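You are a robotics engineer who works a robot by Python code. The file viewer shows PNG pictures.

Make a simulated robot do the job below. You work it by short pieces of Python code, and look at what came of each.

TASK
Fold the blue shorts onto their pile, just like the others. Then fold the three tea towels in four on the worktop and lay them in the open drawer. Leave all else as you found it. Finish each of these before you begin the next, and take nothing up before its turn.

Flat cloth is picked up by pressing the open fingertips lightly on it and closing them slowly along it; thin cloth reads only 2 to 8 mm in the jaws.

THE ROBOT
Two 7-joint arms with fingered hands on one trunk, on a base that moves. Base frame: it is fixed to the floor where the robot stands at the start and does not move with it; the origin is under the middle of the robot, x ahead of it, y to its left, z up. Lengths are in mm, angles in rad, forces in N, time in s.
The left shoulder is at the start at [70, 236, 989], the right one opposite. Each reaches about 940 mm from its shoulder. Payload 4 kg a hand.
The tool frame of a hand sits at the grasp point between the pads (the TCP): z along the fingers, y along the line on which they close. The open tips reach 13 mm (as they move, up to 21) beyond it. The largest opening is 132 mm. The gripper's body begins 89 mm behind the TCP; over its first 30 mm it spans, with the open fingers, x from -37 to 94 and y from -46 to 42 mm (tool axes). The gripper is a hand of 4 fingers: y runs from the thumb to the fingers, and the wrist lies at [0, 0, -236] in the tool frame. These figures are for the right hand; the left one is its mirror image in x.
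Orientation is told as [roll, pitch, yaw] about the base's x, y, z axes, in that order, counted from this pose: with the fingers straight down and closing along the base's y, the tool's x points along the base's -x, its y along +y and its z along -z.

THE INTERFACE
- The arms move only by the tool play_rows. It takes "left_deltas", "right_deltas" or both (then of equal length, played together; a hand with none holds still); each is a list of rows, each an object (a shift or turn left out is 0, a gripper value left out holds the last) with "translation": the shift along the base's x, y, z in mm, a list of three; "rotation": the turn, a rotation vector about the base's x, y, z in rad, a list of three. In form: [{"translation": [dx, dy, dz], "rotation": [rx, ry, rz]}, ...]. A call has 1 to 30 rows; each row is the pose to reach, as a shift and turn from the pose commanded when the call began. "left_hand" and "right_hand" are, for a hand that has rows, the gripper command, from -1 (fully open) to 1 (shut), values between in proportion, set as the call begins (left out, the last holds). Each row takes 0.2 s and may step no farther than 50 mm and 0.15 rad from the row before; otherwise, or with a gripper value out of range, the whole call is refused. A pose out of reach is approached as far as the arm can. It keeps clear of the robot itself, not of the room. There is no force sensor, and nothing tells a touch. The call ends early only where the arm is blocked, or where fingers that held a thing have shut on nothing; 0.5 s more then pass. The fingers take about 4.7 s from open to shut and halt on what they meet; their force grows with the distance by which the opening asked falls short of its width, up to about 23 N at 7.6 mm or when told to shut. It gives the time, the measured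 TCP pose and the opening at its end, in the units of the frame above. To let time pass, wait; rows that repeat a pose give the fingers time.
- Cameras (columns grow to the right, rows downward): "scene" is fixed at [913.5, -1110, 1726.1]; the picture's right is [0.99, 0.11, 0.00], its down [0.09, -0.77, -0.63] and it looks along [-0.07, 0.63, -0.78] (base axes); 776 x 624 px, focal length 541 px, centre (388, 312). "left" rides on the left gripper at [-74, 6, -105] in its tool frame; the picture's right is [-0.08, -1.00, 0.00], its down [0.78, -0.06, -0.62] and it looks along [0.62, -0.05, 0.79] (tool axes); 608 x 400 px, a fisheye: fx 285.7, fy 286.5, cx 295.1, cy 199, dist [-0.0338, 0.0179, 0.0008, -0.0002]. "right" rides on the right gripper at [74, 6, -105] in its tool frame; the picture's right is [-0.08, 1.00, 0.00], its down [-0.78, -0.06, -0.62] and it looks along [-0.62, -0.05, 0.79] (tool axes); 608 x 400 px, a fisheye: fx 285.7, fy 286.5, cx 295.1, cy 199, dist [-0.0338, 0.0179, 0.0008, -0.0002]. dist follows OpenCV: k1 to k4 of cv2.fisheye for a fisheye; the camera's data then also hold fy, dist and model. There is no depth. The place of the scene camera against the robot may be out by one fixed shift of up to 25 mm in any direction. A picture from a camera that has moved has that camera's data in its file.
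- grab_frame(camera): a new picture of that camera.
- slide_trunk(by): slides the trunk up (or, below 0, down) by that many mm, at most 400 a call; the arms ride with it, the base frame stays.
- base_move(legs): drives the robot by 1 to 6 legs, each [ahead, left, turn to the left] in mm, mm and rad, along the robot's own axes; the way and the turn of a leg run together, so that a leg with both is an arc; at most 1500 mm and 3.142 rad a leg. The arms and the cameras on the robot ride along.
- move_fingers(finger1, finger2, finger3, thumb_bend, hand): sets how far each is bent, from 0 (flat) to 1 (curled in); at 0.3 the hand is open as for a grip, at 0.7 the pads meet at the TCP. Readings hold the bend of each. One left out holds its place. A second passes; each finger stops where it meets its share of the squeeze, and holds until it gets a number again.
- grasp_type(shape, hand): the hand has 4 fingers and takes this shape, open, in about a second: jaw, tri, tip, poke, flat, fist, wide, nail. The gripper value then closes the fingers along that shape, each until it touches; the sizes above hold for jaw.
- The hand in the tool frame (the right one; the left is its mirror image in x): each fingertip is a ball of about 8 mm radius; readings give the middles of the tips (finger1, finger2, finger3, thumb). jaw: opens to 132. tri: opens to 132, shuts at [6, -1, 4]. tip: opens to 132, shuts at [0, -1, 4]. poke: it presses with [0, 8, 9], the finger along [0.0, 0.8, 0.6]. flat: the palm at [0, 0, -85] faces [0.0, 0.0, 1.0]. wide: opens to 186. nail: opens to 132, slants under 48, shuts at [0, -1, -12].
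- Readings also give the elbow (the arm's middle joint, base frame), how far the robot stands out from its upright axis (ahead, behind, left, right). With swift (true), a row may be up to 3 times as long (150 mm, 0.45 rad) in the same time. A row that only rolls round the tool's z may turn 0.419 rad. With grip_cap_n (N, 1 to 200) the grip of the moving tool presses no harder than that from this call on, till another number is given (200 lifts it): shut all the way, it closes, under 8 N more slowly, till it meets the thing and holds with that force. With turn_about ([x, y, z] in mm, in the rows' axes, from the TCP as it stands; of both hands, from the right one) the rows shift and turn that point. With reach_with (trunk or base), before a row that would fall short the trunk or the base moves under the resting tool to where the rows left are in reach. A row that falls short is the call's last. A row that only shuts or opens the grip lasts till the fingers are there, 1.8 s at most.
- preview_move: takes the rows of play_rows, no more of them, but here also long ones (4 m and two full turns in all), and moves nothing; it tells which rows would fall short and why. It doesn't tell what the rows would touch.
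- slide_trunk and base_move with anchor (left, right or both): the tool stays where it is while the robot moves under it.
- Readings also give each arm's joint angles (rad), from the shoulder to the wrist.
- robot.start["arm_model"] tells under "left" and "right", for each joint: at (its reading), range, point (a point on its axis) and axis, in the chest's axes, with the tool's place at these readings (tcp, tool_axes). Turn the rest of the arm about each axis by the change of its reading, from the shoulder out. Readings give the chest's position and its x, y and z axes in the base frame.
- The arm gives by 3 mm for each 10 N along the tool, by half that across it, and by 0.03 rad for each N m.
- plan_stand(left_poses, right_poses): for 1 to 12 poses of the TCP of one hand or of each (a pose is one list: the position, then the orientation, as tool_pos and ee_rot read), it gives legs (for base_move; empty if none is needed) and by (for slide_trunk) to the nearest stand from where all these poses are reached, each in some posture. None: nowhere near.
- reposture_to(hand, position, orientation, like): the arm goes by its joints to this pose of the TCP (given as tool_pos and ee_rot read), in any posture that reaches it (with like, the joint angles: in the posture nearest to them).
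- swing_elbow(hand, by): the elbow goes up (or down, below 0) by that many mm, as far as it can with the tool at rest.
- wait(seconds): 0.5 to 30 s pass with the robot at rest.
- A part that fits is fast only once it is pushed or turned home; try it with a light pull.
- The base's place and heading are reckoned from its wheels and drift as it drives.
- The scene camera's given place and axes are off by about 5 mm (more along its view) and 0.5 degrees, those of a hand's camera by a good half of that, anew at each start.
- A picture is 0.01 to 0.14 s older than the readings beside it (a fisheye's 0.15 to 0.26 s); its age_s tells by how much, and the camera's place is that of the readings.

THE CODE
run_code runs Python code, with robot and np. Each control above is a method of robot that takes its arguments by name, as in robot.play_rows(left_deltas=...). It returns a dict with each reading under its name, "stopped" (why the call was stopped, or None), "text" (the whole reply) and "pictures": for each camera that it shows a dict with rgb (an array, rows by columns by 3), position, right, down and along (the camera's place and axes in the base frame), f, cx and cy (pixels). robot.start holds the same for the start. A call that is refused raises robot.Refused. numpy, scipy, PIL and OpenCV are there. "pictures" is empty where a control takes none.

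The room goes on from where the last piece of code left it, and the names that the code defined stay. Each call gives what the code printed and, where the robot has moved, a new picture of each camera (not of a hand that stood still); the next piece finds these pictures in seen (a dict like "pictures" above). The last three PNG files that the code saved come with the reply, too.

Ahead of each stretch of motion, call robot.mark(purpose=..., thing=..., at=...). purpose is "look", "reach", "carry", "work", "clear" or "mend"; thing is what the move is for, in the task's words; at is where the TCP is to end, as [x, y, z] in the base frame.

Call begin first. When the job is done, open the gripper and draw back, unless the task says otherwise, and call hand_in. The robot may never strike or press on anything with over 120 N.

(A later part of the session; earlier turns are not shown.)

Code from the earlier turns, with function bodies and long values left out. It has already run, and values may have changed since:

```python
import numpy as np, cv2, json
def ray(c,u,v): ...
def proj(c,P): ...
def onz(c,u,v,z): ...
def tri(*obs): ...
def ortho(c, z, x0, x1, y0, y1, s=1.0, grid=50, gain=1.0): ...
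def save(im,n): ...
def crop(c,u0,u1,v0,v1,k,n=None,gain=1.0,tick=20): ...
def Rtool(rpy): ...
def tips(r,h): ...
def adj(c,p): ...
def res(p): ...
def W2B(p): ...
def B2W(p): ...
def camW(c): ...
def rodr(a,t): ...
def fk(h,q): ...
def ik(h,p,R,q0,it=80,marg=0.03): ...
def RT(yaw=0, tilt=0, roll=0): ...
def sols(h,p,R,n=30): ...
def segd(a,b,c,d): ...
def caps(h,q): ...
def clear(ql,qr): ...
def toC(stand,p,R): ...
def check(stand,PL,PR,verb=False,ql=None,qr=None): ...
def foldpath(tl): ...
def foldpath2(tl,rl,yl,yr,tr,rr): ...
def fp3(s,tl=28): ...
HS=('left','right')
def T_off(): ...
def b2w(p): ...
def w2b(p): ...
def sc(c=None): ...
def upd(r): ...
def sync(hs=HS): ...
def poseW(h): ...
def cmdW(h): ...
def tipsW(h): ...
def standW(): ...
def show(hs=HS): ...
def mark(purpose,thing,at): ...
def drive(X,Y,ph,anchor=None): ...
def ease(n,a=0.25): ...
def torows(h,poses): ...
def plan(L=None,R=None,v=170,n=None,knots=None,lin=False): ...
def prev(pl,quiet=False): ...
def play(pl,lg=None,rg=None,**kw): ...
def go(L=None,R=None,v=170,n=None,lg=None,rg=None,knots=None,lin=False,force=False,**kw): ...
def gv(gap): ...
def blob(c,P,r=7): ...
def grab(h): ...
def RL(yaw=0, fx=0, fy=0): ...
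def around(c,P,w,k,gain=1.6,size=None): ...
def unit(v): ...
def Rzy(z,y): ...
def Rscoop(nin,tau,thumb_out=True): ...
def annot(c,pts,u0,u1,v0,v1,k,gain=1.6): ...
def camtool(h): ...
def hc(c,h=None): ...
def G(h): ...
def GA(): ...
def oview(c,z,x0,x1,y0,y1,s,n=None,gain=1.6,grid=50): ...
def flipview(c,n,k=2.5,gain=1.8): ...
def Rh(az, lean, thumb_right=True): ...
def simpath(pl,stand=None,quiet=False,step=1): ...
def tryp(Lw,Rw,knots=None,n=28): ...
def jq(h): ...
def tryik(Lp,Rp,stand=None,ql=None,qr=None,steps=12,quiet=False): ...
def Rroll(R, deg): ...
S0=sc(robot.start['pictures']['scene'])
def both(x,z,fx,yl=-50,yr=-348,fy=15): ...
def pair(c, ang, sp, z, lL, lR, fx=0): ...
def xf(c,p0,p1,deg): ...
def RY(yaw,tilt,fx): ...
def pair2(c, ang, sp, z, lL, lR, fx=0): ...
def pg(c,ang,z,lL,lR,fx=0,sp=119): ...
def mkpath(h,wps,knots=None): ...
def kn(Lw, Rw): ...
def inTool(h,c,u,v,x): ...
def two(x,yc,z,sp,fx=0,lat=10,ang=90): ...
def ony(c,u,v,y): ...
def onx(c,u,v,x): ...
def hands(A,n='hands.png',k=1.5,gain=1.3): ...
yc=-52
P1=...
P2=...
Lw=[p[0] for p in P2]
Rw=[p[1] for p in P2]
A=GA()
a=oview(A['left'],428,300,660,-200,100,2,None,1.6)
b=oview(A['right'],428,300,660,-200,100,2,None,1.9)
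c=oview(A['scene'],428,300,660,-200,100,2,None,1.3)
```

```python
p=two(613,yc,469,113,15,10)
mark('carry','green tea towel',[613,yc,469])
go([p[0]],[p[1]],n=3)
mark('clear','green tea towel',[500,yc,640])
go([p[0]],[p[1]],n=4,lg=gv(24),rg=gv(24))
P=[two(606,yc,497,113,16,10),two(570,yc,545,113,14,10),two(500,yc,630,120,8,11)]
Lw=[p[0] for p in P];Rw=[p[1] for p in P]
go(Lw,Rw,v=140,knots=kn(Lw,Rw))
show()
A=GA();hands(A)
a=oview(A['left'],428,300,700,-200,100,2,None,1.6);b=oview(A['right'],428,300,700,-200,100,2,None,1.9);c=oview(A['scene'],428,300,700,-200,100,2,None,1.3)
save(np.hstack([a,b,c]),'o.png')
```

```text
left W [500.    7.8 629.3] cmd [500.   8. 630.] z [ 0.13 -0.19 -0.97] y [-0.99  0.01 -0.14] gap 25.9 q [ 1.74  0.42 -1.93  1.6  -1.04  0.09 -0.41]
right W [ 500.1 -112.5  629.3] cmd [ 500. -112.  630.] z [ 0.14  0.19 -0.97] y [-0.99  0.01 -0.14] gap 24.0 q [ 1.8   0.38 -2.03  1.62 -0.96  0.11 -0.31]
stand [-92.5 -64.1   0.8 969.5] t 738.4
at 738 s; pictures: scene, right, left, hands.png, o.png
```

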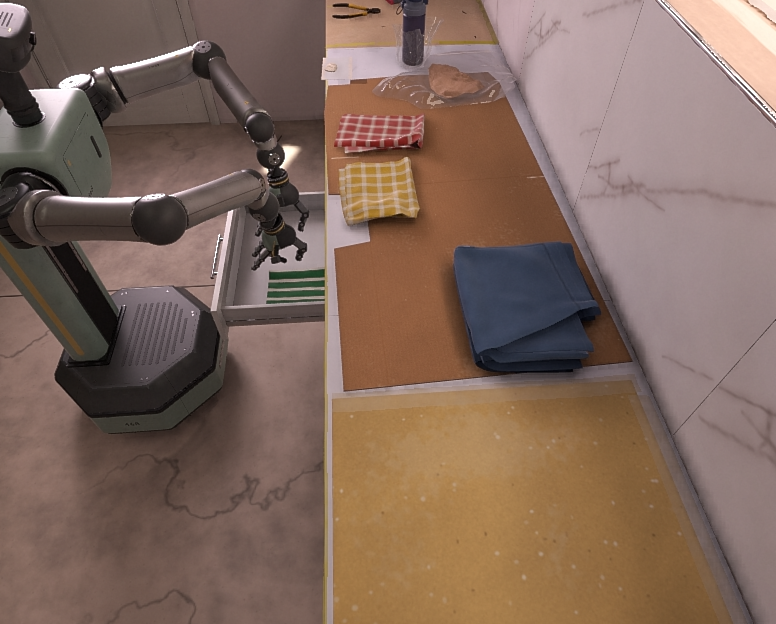

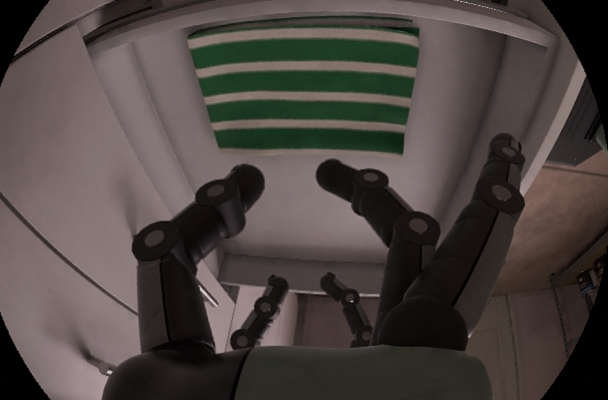

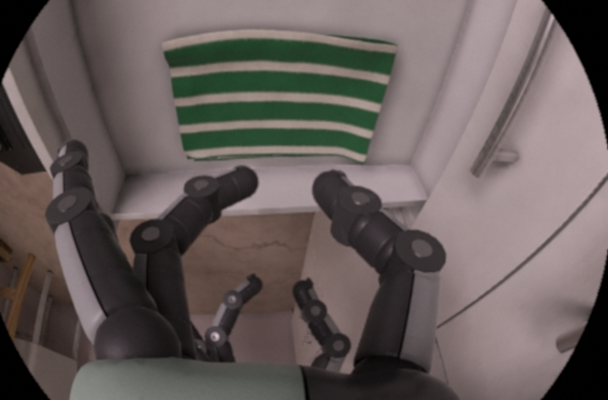

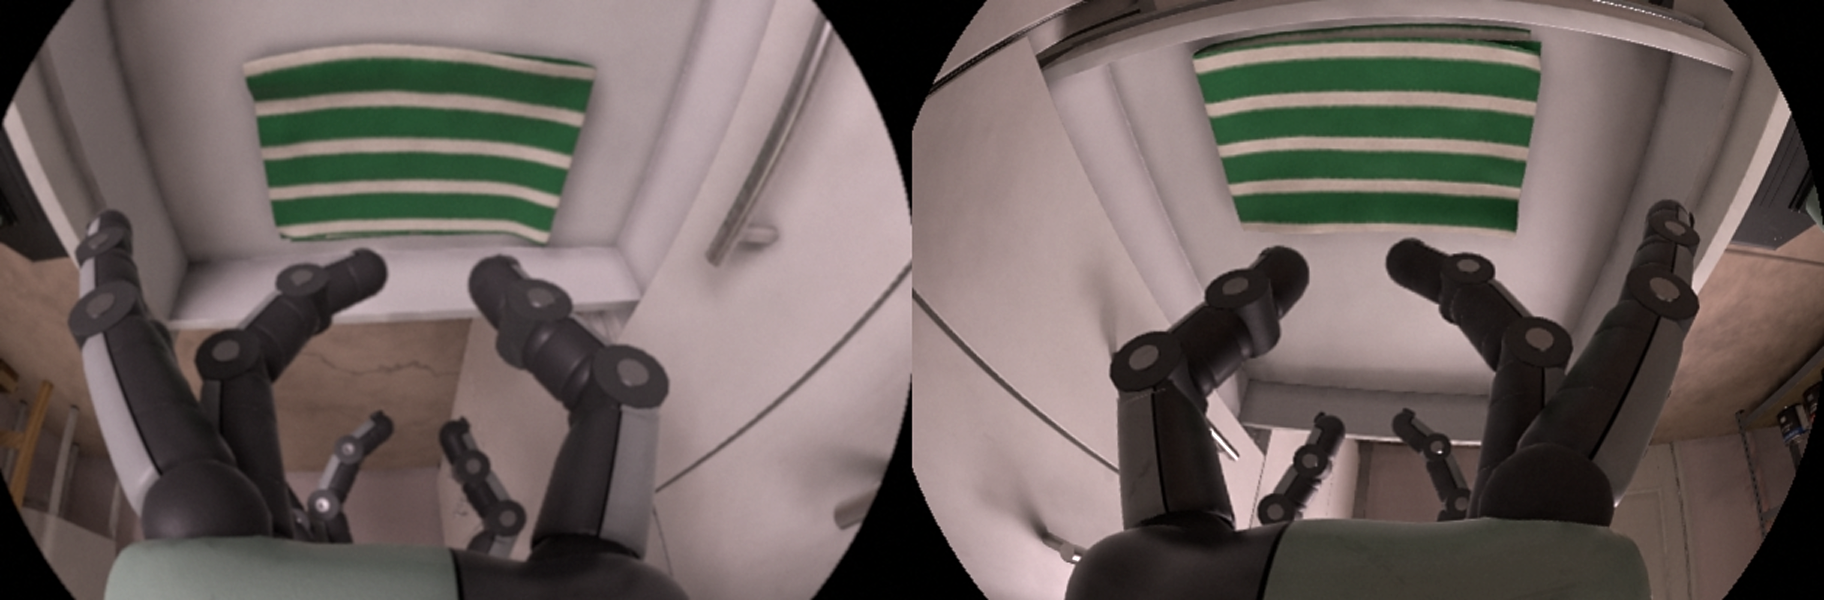

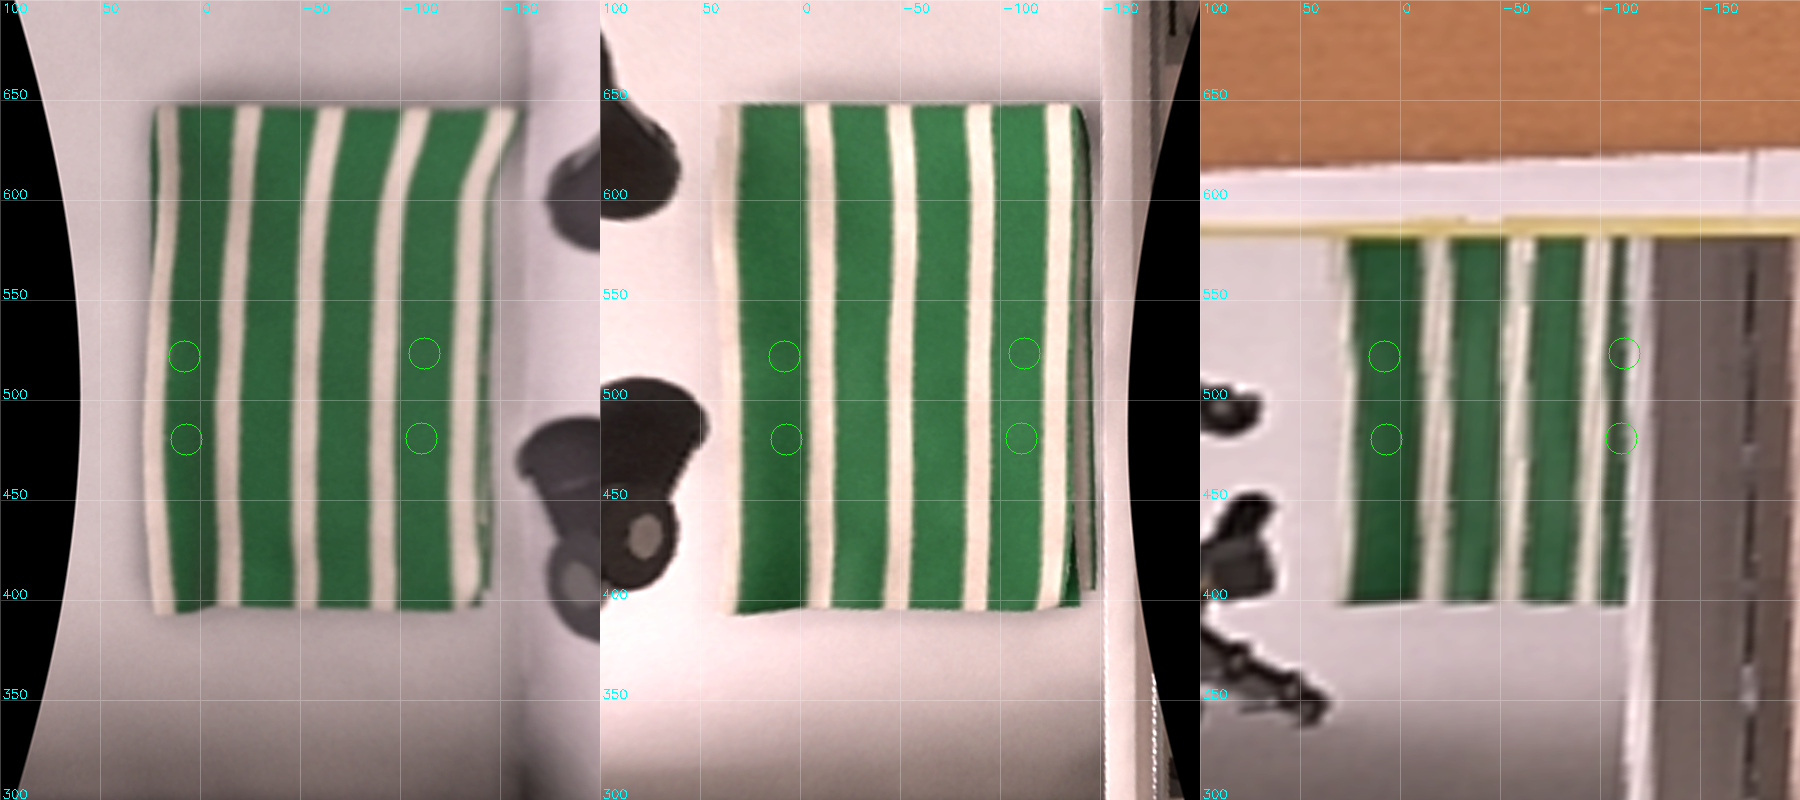

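```python
s=A['scene']
print(tri((A['left'],163,42),(A['right'],403,154)),tri((A['left'],397,44),(A['right'],220,154)),tri((A['left'],365,162),(A['right'],189,36)))
a=ortho(s,862,600,960,-300,300,2.4,50,1.3);save(a,'o.png')
b=np.hstack([ortho(S0,855,590,1260,-750,520,0.72,100,1.2),ortho(s,855,590,1260,-750,520,0.72,100,1.2)]);save(b,'c.png')
crop(s,325,435,105,230,9,'s.png',1.3,10);
```

```text
(array([395.7,  24.8, 435.9]), [1.5, 1.5]) (array([638.9,  27.7, 443.8]), [0.8, 0.8]) (array([ 636.5, -142.6,  444.8]), [1.8, 1.8])
at 738 s; pictures: o.png, c.png, s.png
```

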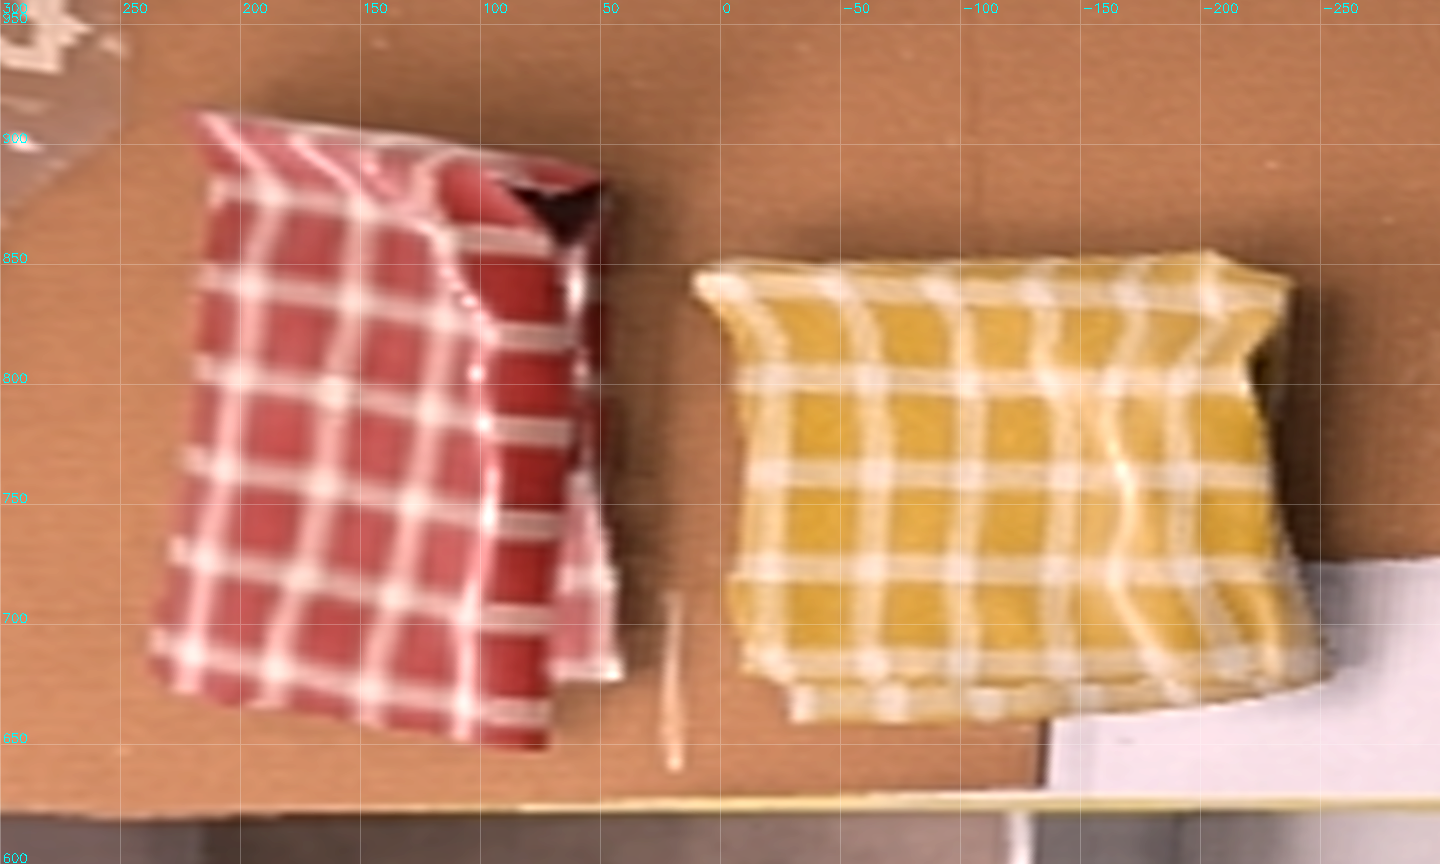

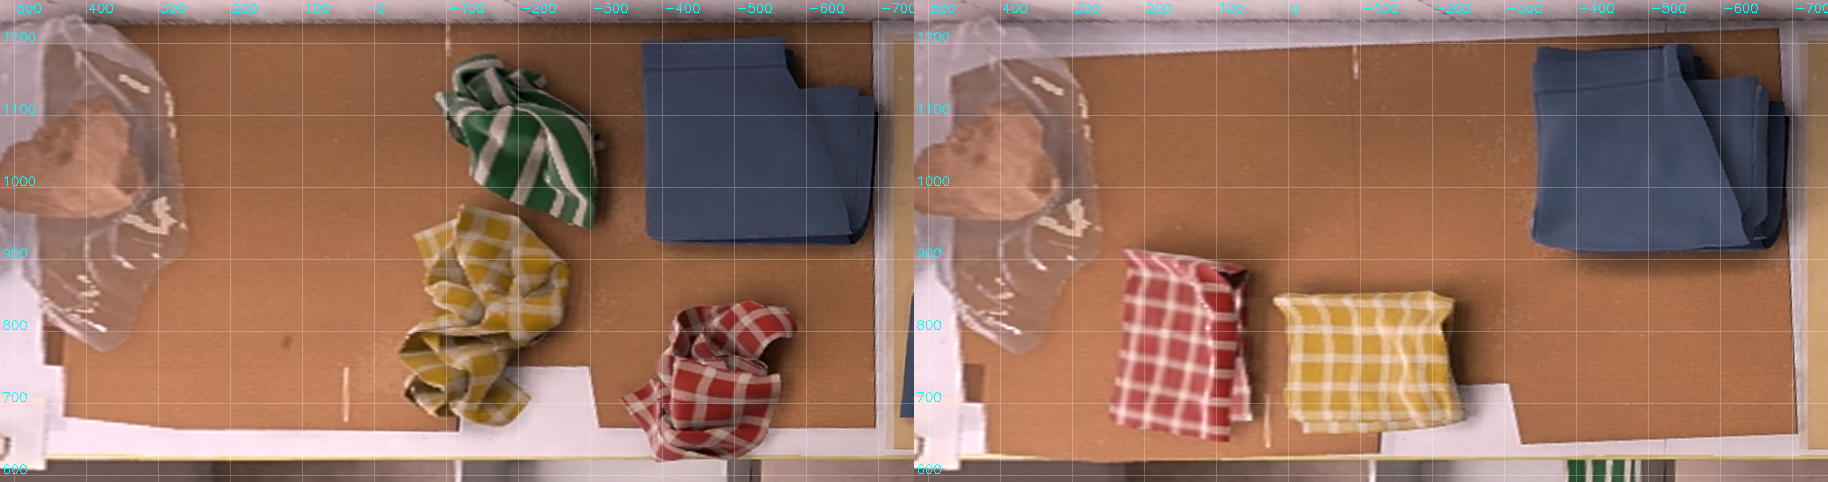

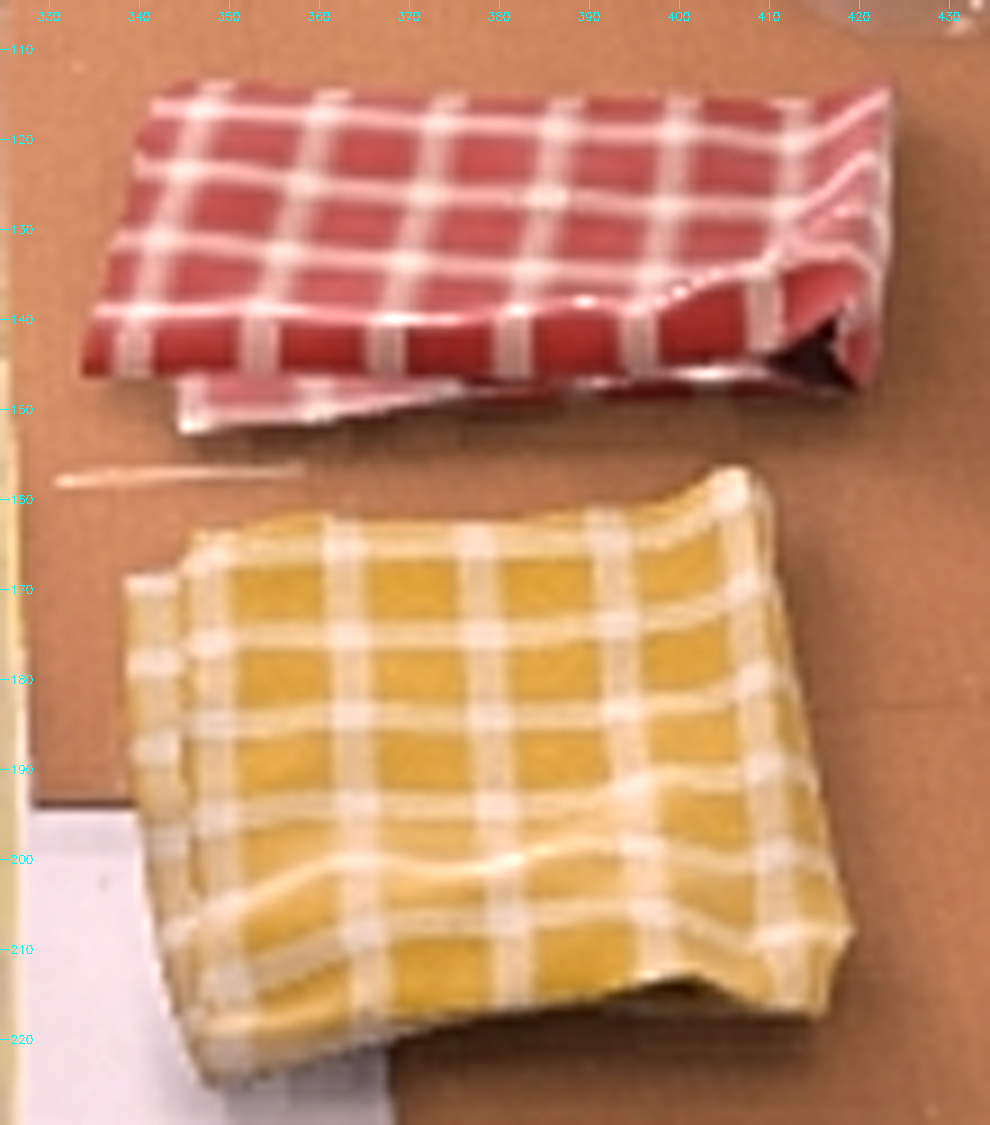

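```python
mark('reach','red tea towel',[800,140,970])
upd(robot.slide_trunk(by=340));sync()
drive(205,125,0)
show()
A=GA();hands(A)
s=A['scene']
pts=list(tipsW('left'))+list(tipsW('right'))
save(annot(s,pts,330,450,60,180,8,1.3),'a.png')
a=oview(A['left'],865,620,960,0,300,2,None,1.3);b=oview(A['right'],865,620,960,0,300,2,None,1.5)
save(np.hstack([a,b]),'o.png')
```

```text
left W [811.4 185.1 968.6] cmd [811.4 185.1 968.6] z [ 0.13 -0.19 -0.97] y [-0.99  0.02 -0.14] gap 25.9 q [ 1.73  0.43 -1.92  1.6  -1.05  0.09 -0.41]
right W [810.4  65.3 969. ] cmd [810.4  65.3 969. ] z [ 0.14  0.19 -0.97] y [-0.99  0.02 -0.14] gap 24.0 q [ 1.8   0.39 -2.03  1.62 -0.96  0.11 -0.31]
stand [ 215.7  124.7   -0.2 1309.5] t 746.0
at 746 s; pictures: scene, right, left, hands.png, a.png, o.png
```

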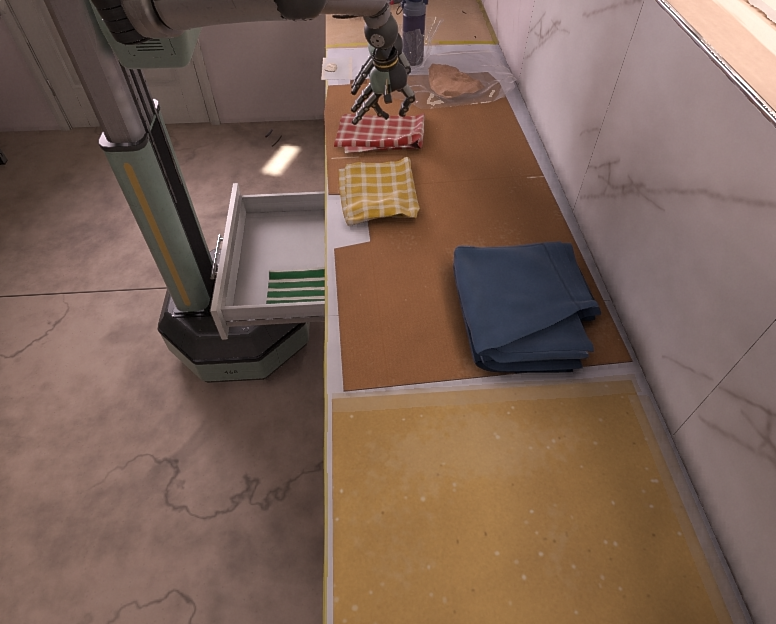

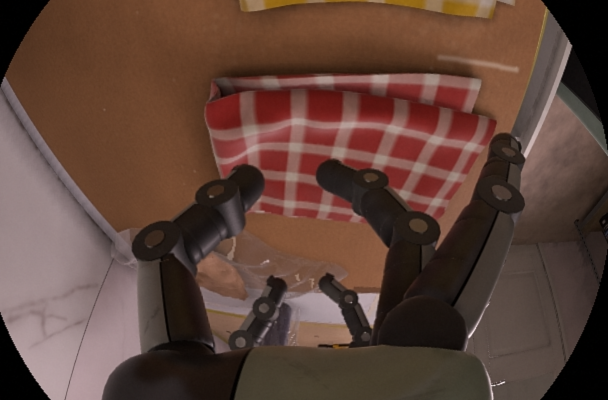

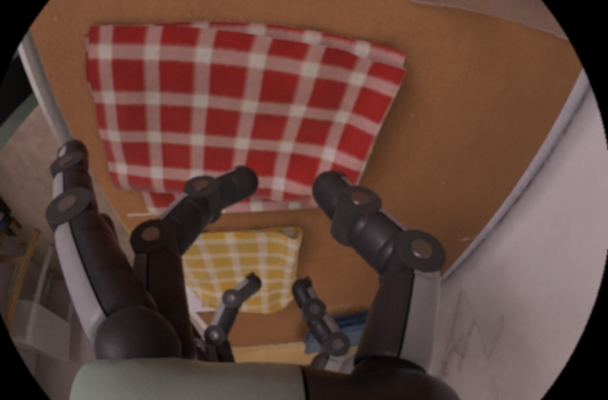

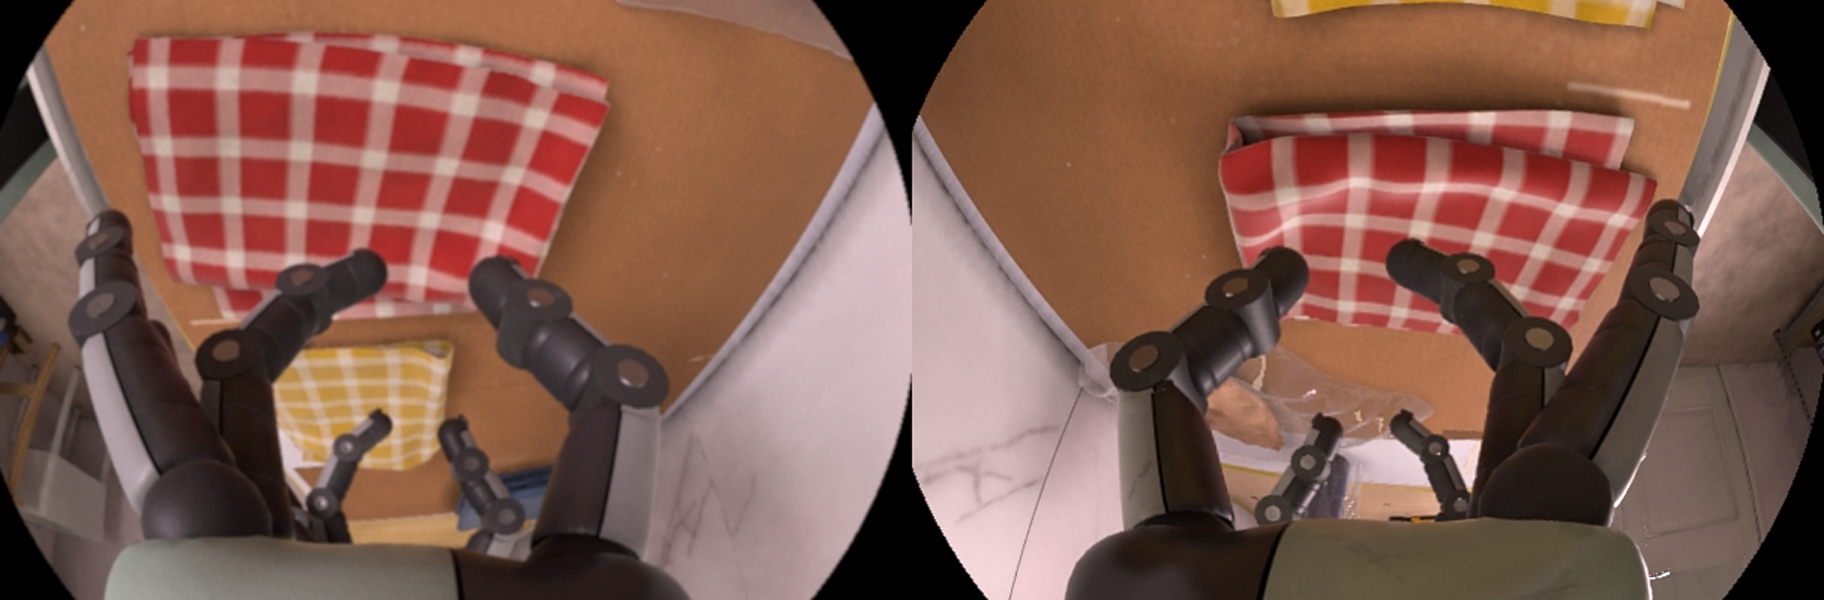

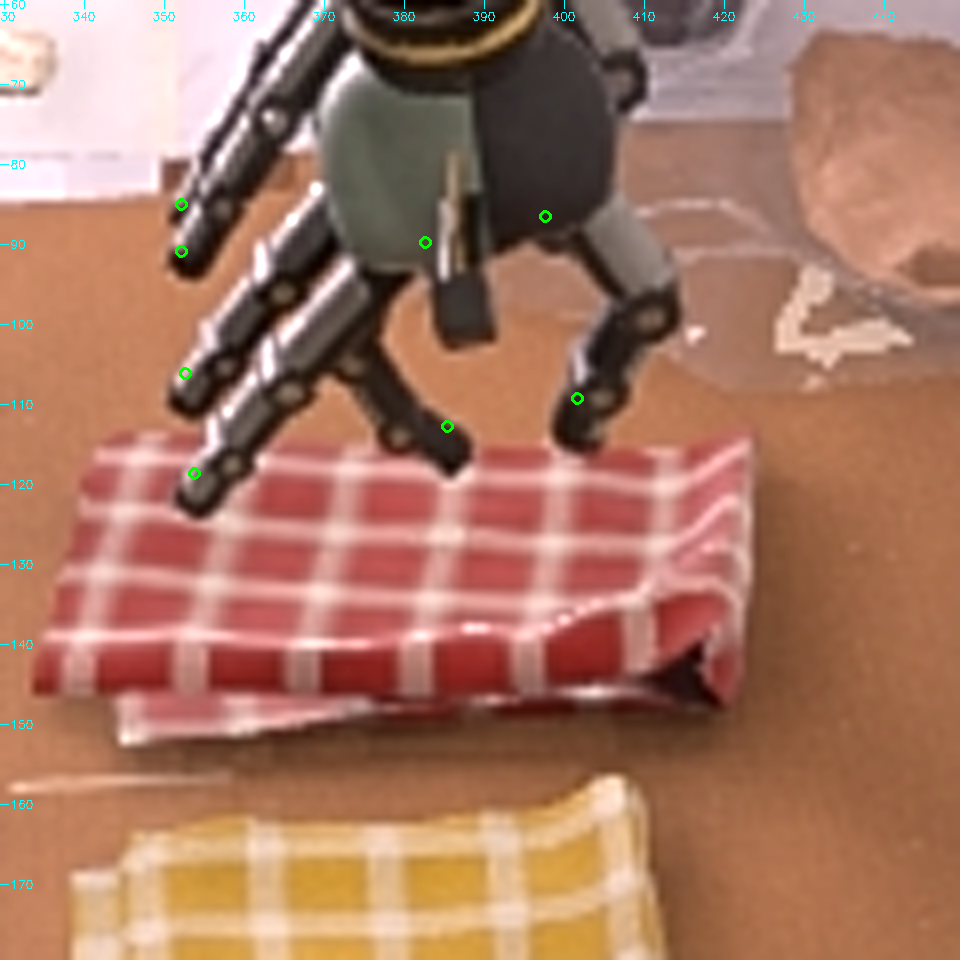

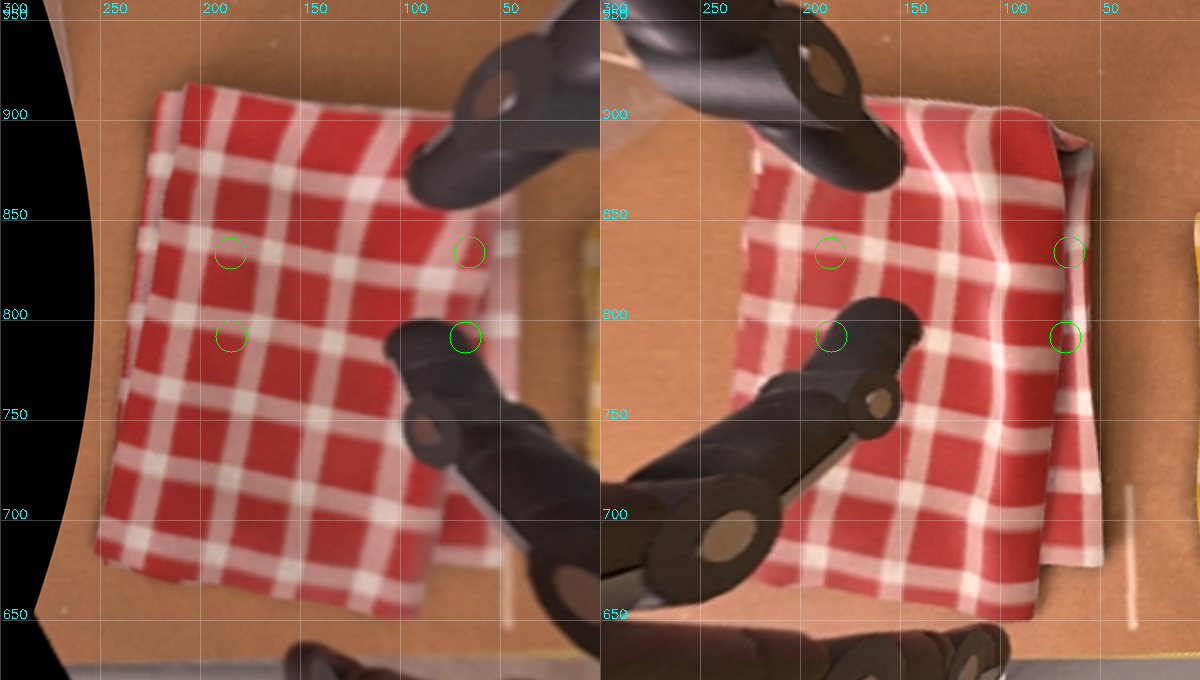

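```python
crop(A['right'],190,350,60,220,7,'r.png',1.6,10)
crop(A['left'],270,420,30,220,6,'l.png',1.5,10)
crop(A['scene'],392,432,108,156,22,'s.png',1.3,5);
```

```text
at 746 s; pictures: r.png, l.png, s.png
```

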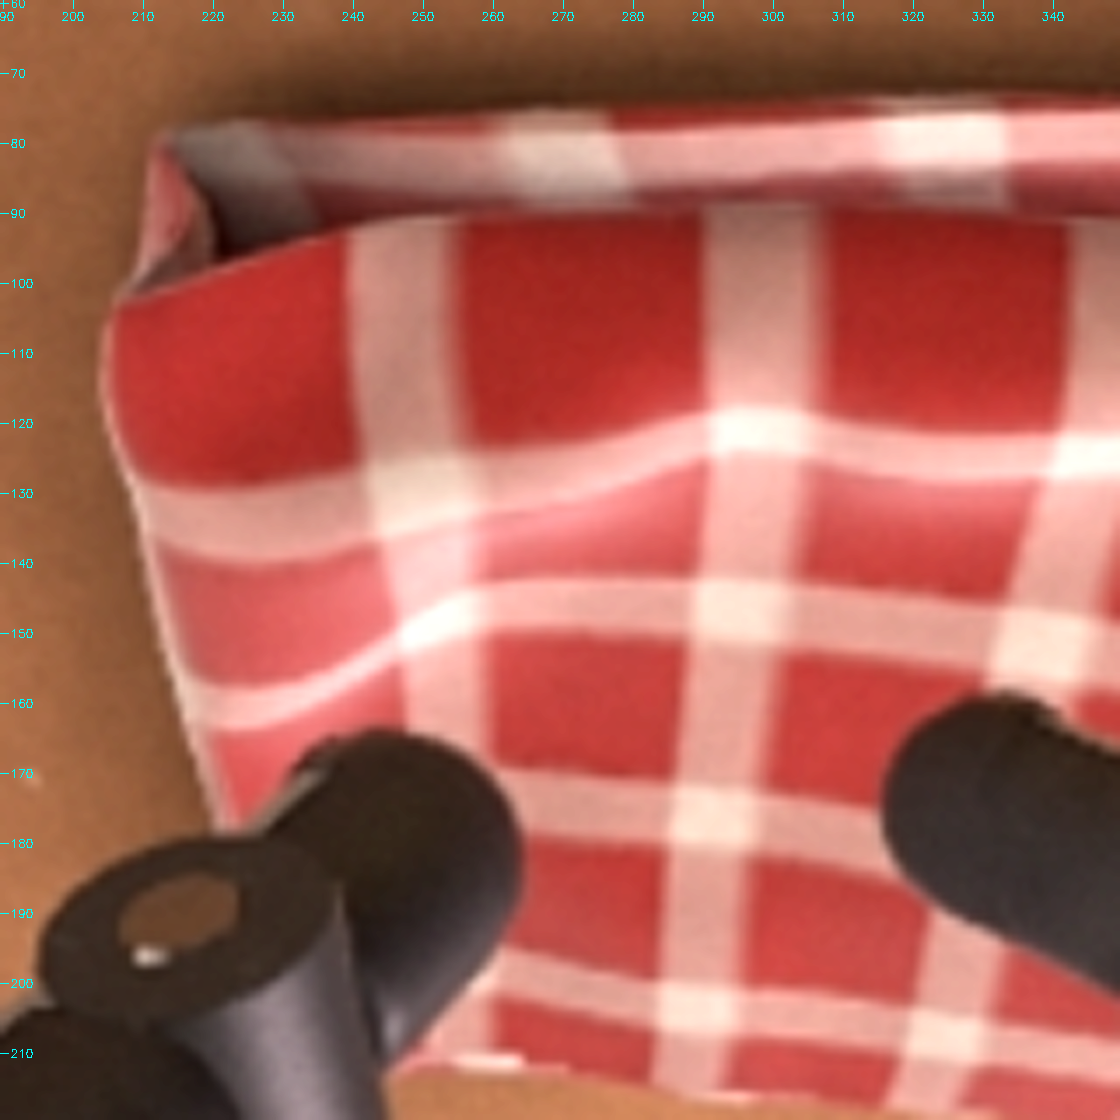

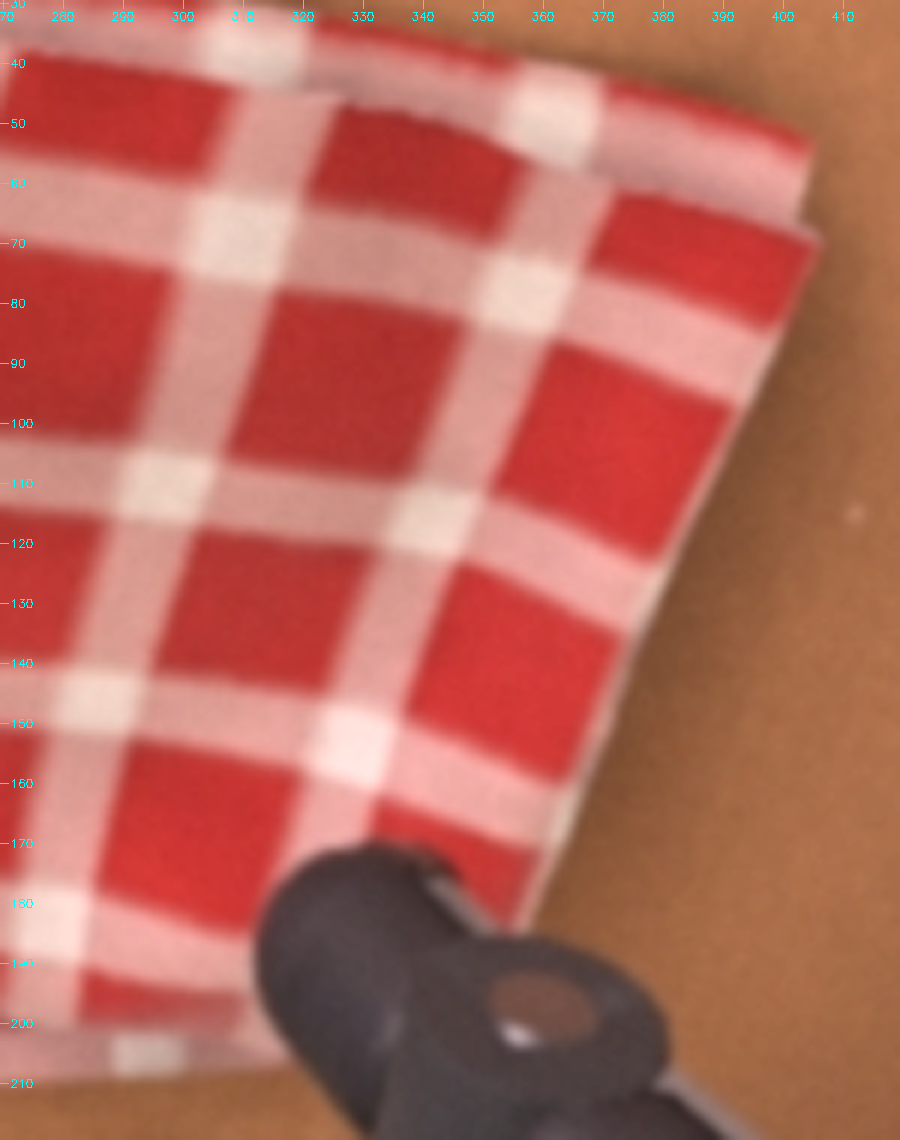

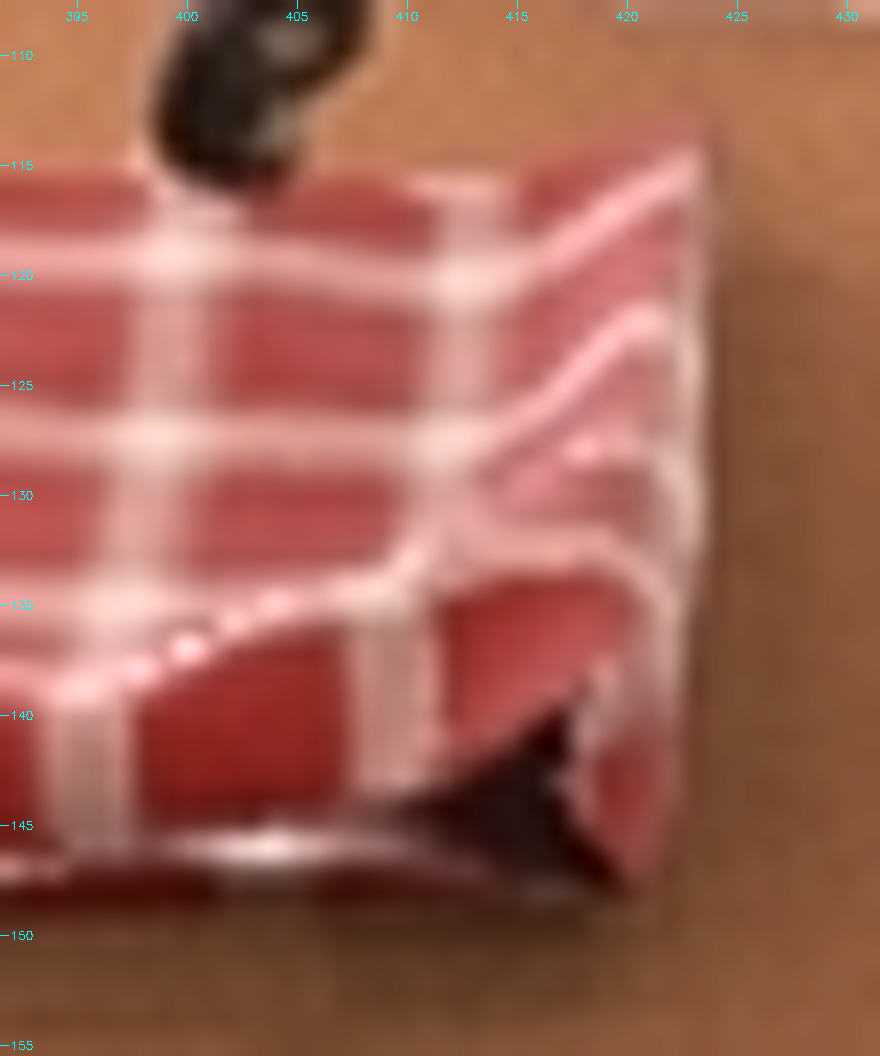

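```python
s,l,r=A['scene'],A['left'],A['right']
# crossings: long stripes a(left)..d(right), cross stripes 5 and 6
print('a5',tri((l,309,70),(r,289,204)),onz(s,399.5,119,866).round(0))
print('b5',tri((l,296,111),(r,291,177)))
print('c5',tri((l,285,147),(r,294,147)))
print('d5',tri((l,277,184),(r,298,121)),tri((s,395,138.7),(l,277,184)))
print('a6',tri((l,357,79),(s,412.5,120.3)))
print('b6',tri((l,342,117),(s,412,127.5)))
print('c6',tri((l,328,153),(r,252,147)),tri((l,328,153),(s,411,132)))
print('a7',tri((l,395,91),(s,423,114.8)))
print('b7',tri((l,377,129),(s,422.5,122.5)))
print('c7',tri((l,363,165),(r,215,161)),tri((l,363,165),(s,422,129)))
print('corner top-left',tri((l,406,69),(s,423.5,112.5)))
for z in (875,885,895): print(z,'d6',onz(r,250,129,z).round(0),onz(s,409,134.3,z).round(0),'d7',onz(r,210,134,z).round(0),onz(s,421,134,z).round(0))
print('foot',onz(r,212,79,860).round(0),onz(s,420,147.5,860).round(0))
print('tape mark',onz(r,517,70,855).round(0),onz(s,331,158,855).round(0),onz(l,128,215,855).round(0), tri((r,517,70),(l,128,215)))
```

```text
a5 (array([840.6, 201.5, 868.6]), [0.8, 0.8]) [840. 190. 866.]
b5 (array([834.5, 163.9, 865.2]), [1.2, 1.2])
c5 (array([827.6, 126.6, 864.5]), [1.6, 1.6])
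d5 (array([820. ,  91.6, 875.1]), [1.3, 1.3]) (array([819. ,  86. , 869.4]), [0.2, 0.2])
a6 (array([879.7, 191.7, 859.5]), [1.0, 1.0])
b6 (array([873.9, 154.4, 859.2]), [0.3, 0.3])
c6 (array([865.1, 122.4, 869.6]), [1.2, 1.2]) (array([866.1, 119.8, 866.3]), [1.1, 1.1])
a7 (array([908.4, 191.2, 875.4]), [0.5, 0.5])
b7 (array([902.6, 152.9, 874.3]), [0.7, 0.7])
c7 (array([894.2, 122.4, 887.4]), [2.4, 2.4]) (array([897. , 114.6, 877.8]), [0.4, 0.4])
corner top-left (array([913.3, 210.1, 872.1]), [0.7, 0.7])
875 d6 [862.  99. 875.] [859.  96. 875.] d7 [900. 102. 875.] [892.  95. 875.]
885 d6 [858.  92. 885.] [857.  80. 885.] d7 [894.  95. 885.] [890.  79. 885.]
895 d6 [854.  85. 895.] [855.  65. 895.] d7 [888.  88. 895.] [888.  64. 895.]
foot [891.  56. 860.] [886.  53. 860.]
tape mark [639.  38. 855.] [639.  29. 855.] [639.  34. 855.] (array([641.2,  36.7, 857.6]), [0.2, 0.2])
at 746 s; pictures: none, as the robot has not moved
```

```python
ang=80
def rp(dx,z,fx=2,sp=105): return pair2((895.5+dx,142),ang,sp,z,8,8,fx)
P=[pair2((870,135),84,112,945,9,9,5),rp(8,908)]
Lw=[p[0] for p in P];Rw=[p[1] for p in P]
mark('reach','red tea towel',[896,142,874])
go(Lw,Rw,v=120,knots=kn(Lw,Rw),lg=gv(24),rg=gv(31))
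show()
A=GA();hands(A)
for h in HS: print(h,tipsW(h).round(0)[[1,3]])
a=oview(A['left'],878,800,980,20,260,3.5,None,1.4,20);b=oview(A['right'],885,800,980,20,260,3.5,None,1.6,20)
save(np.hstack([a,b]),'o.png')
```

```text
left W [913.6 194.  907.7] cmd [912.6 193.7 908. ] z [ 0.01 -0.14 -0.99] y [-0.98  0.18 -0.03] gap 25.9 q [ 1.59  0.01 -2.17  0.7  -1.04  0.55 -0.91]
right W [895.   90.9 907.6] cmd [894.4  90.3 908. ] z [ 0.06  0.14 -0.99] y [-0.98  0.17 -0.03] gap 30.5 q [ 1.62  0.03 -2.11  0.9  -1.    0.4  -0.41]
stand [ 215.7  124.6   -0.2 1309.5] t 748.2
left [[893. 197. 902.]
 [935. 191. 905.]]
right [[872.  96. 902.]
 [921.  87. 906.]]
at 748 s; pictures: scene, right, left, hands.png, o.png
```

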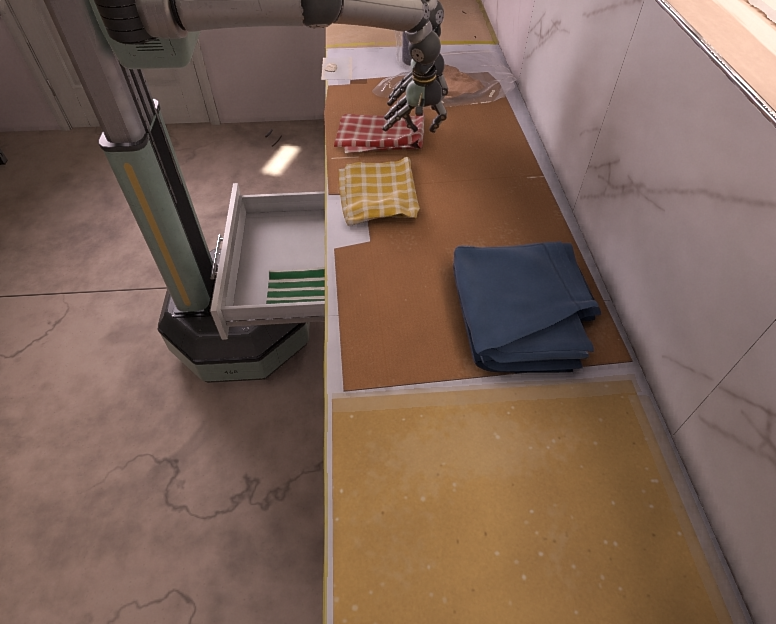

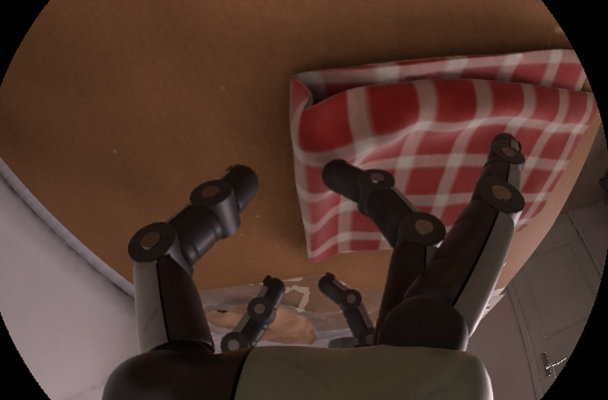

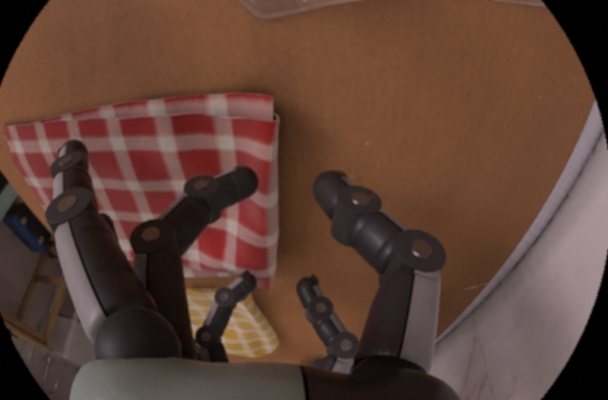

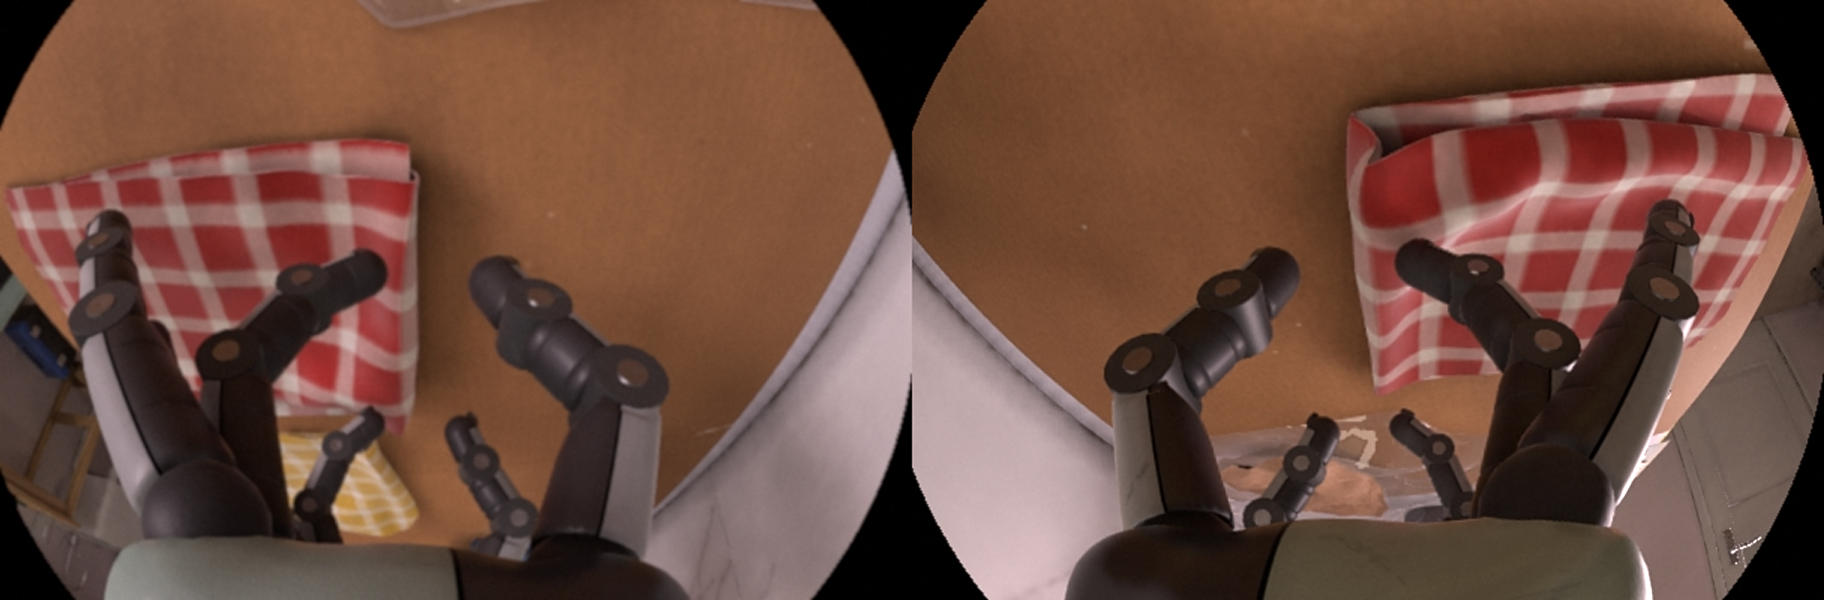

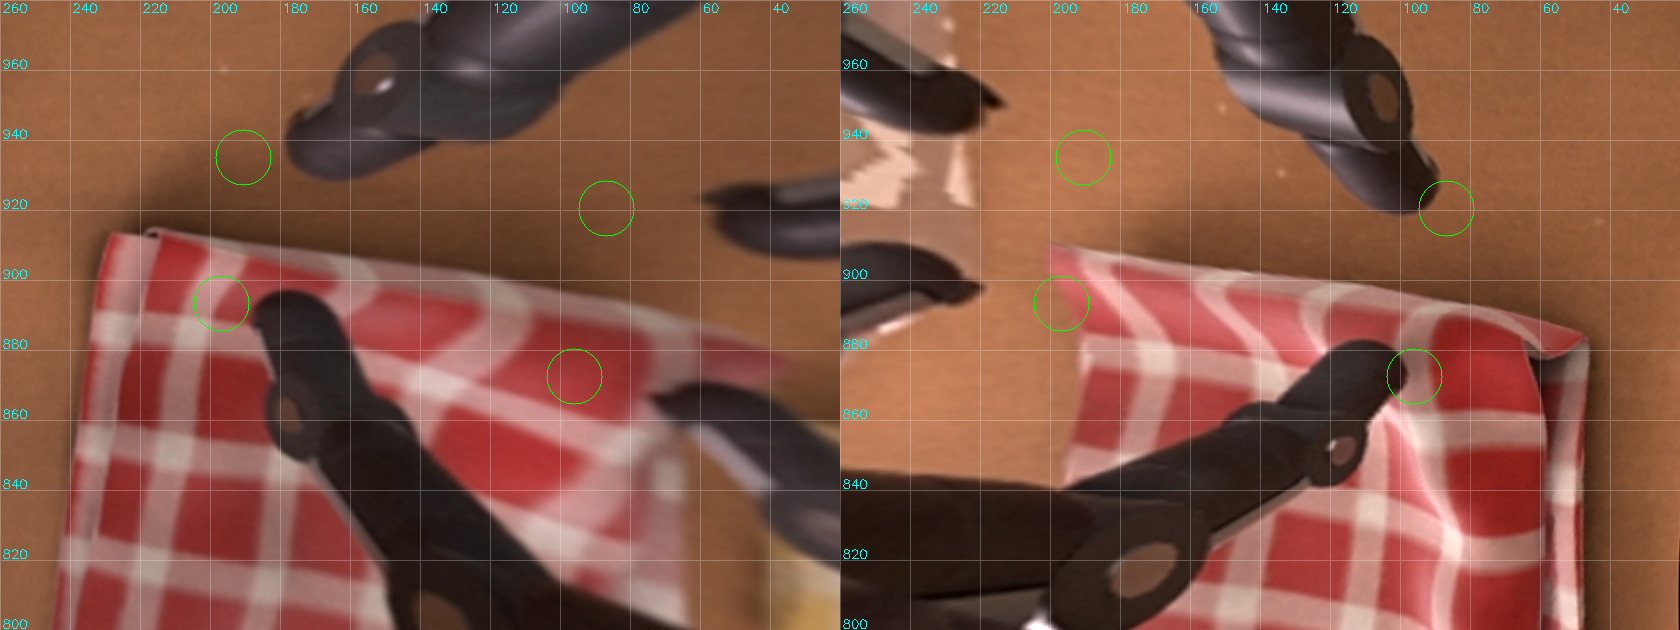

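```python
def rq(dx,z,fx=2): return pair2((893+dx,140.5),ang,107,z,8,8,fx)
P=[rq(4,890),rq(0,874)]
Lw=[p[0] for p in P];Rw=[p[1] for p in P]
go(Lw,Rw,n=5,knots=kn(Lw,Rw))
p=rq(0,874)
go([p[0]],[p[1]],n=7,lg=1,rg=1)
show()
A=GA()
a=crop(A['left'],200,380,90,270,5,None,1.5,20);b=crop(A['right'],200,380,90,270,5,None,1.8,20)
save(np.hstack([a,b]),'o.png')
```

```text
left W [901.5 193.8 875.4] cmd [902.3 193.2 874. ] z [ 0.01 -0.14 -0.99] y [-0.98  0.17 -0.03] gap 0.0 q [ 1.54  0.03 -2.15  0.74 -1.01  0.48 -0.89]
right W [882.8  88.2 874.7] cmd [883.7  87.8 874. ] z [ 0.06  0.14 -0.99] y [-0.98  0.17 -0.03] gap 7.3 q [ 1.57  0.05 -2.11  0.92 -0.96  0.34 -0.4 ]
stand [ 215.7  124.6   -0.2 1309.5] t 752.9
at 753 s; pictures: scene, right, left, o.png
```

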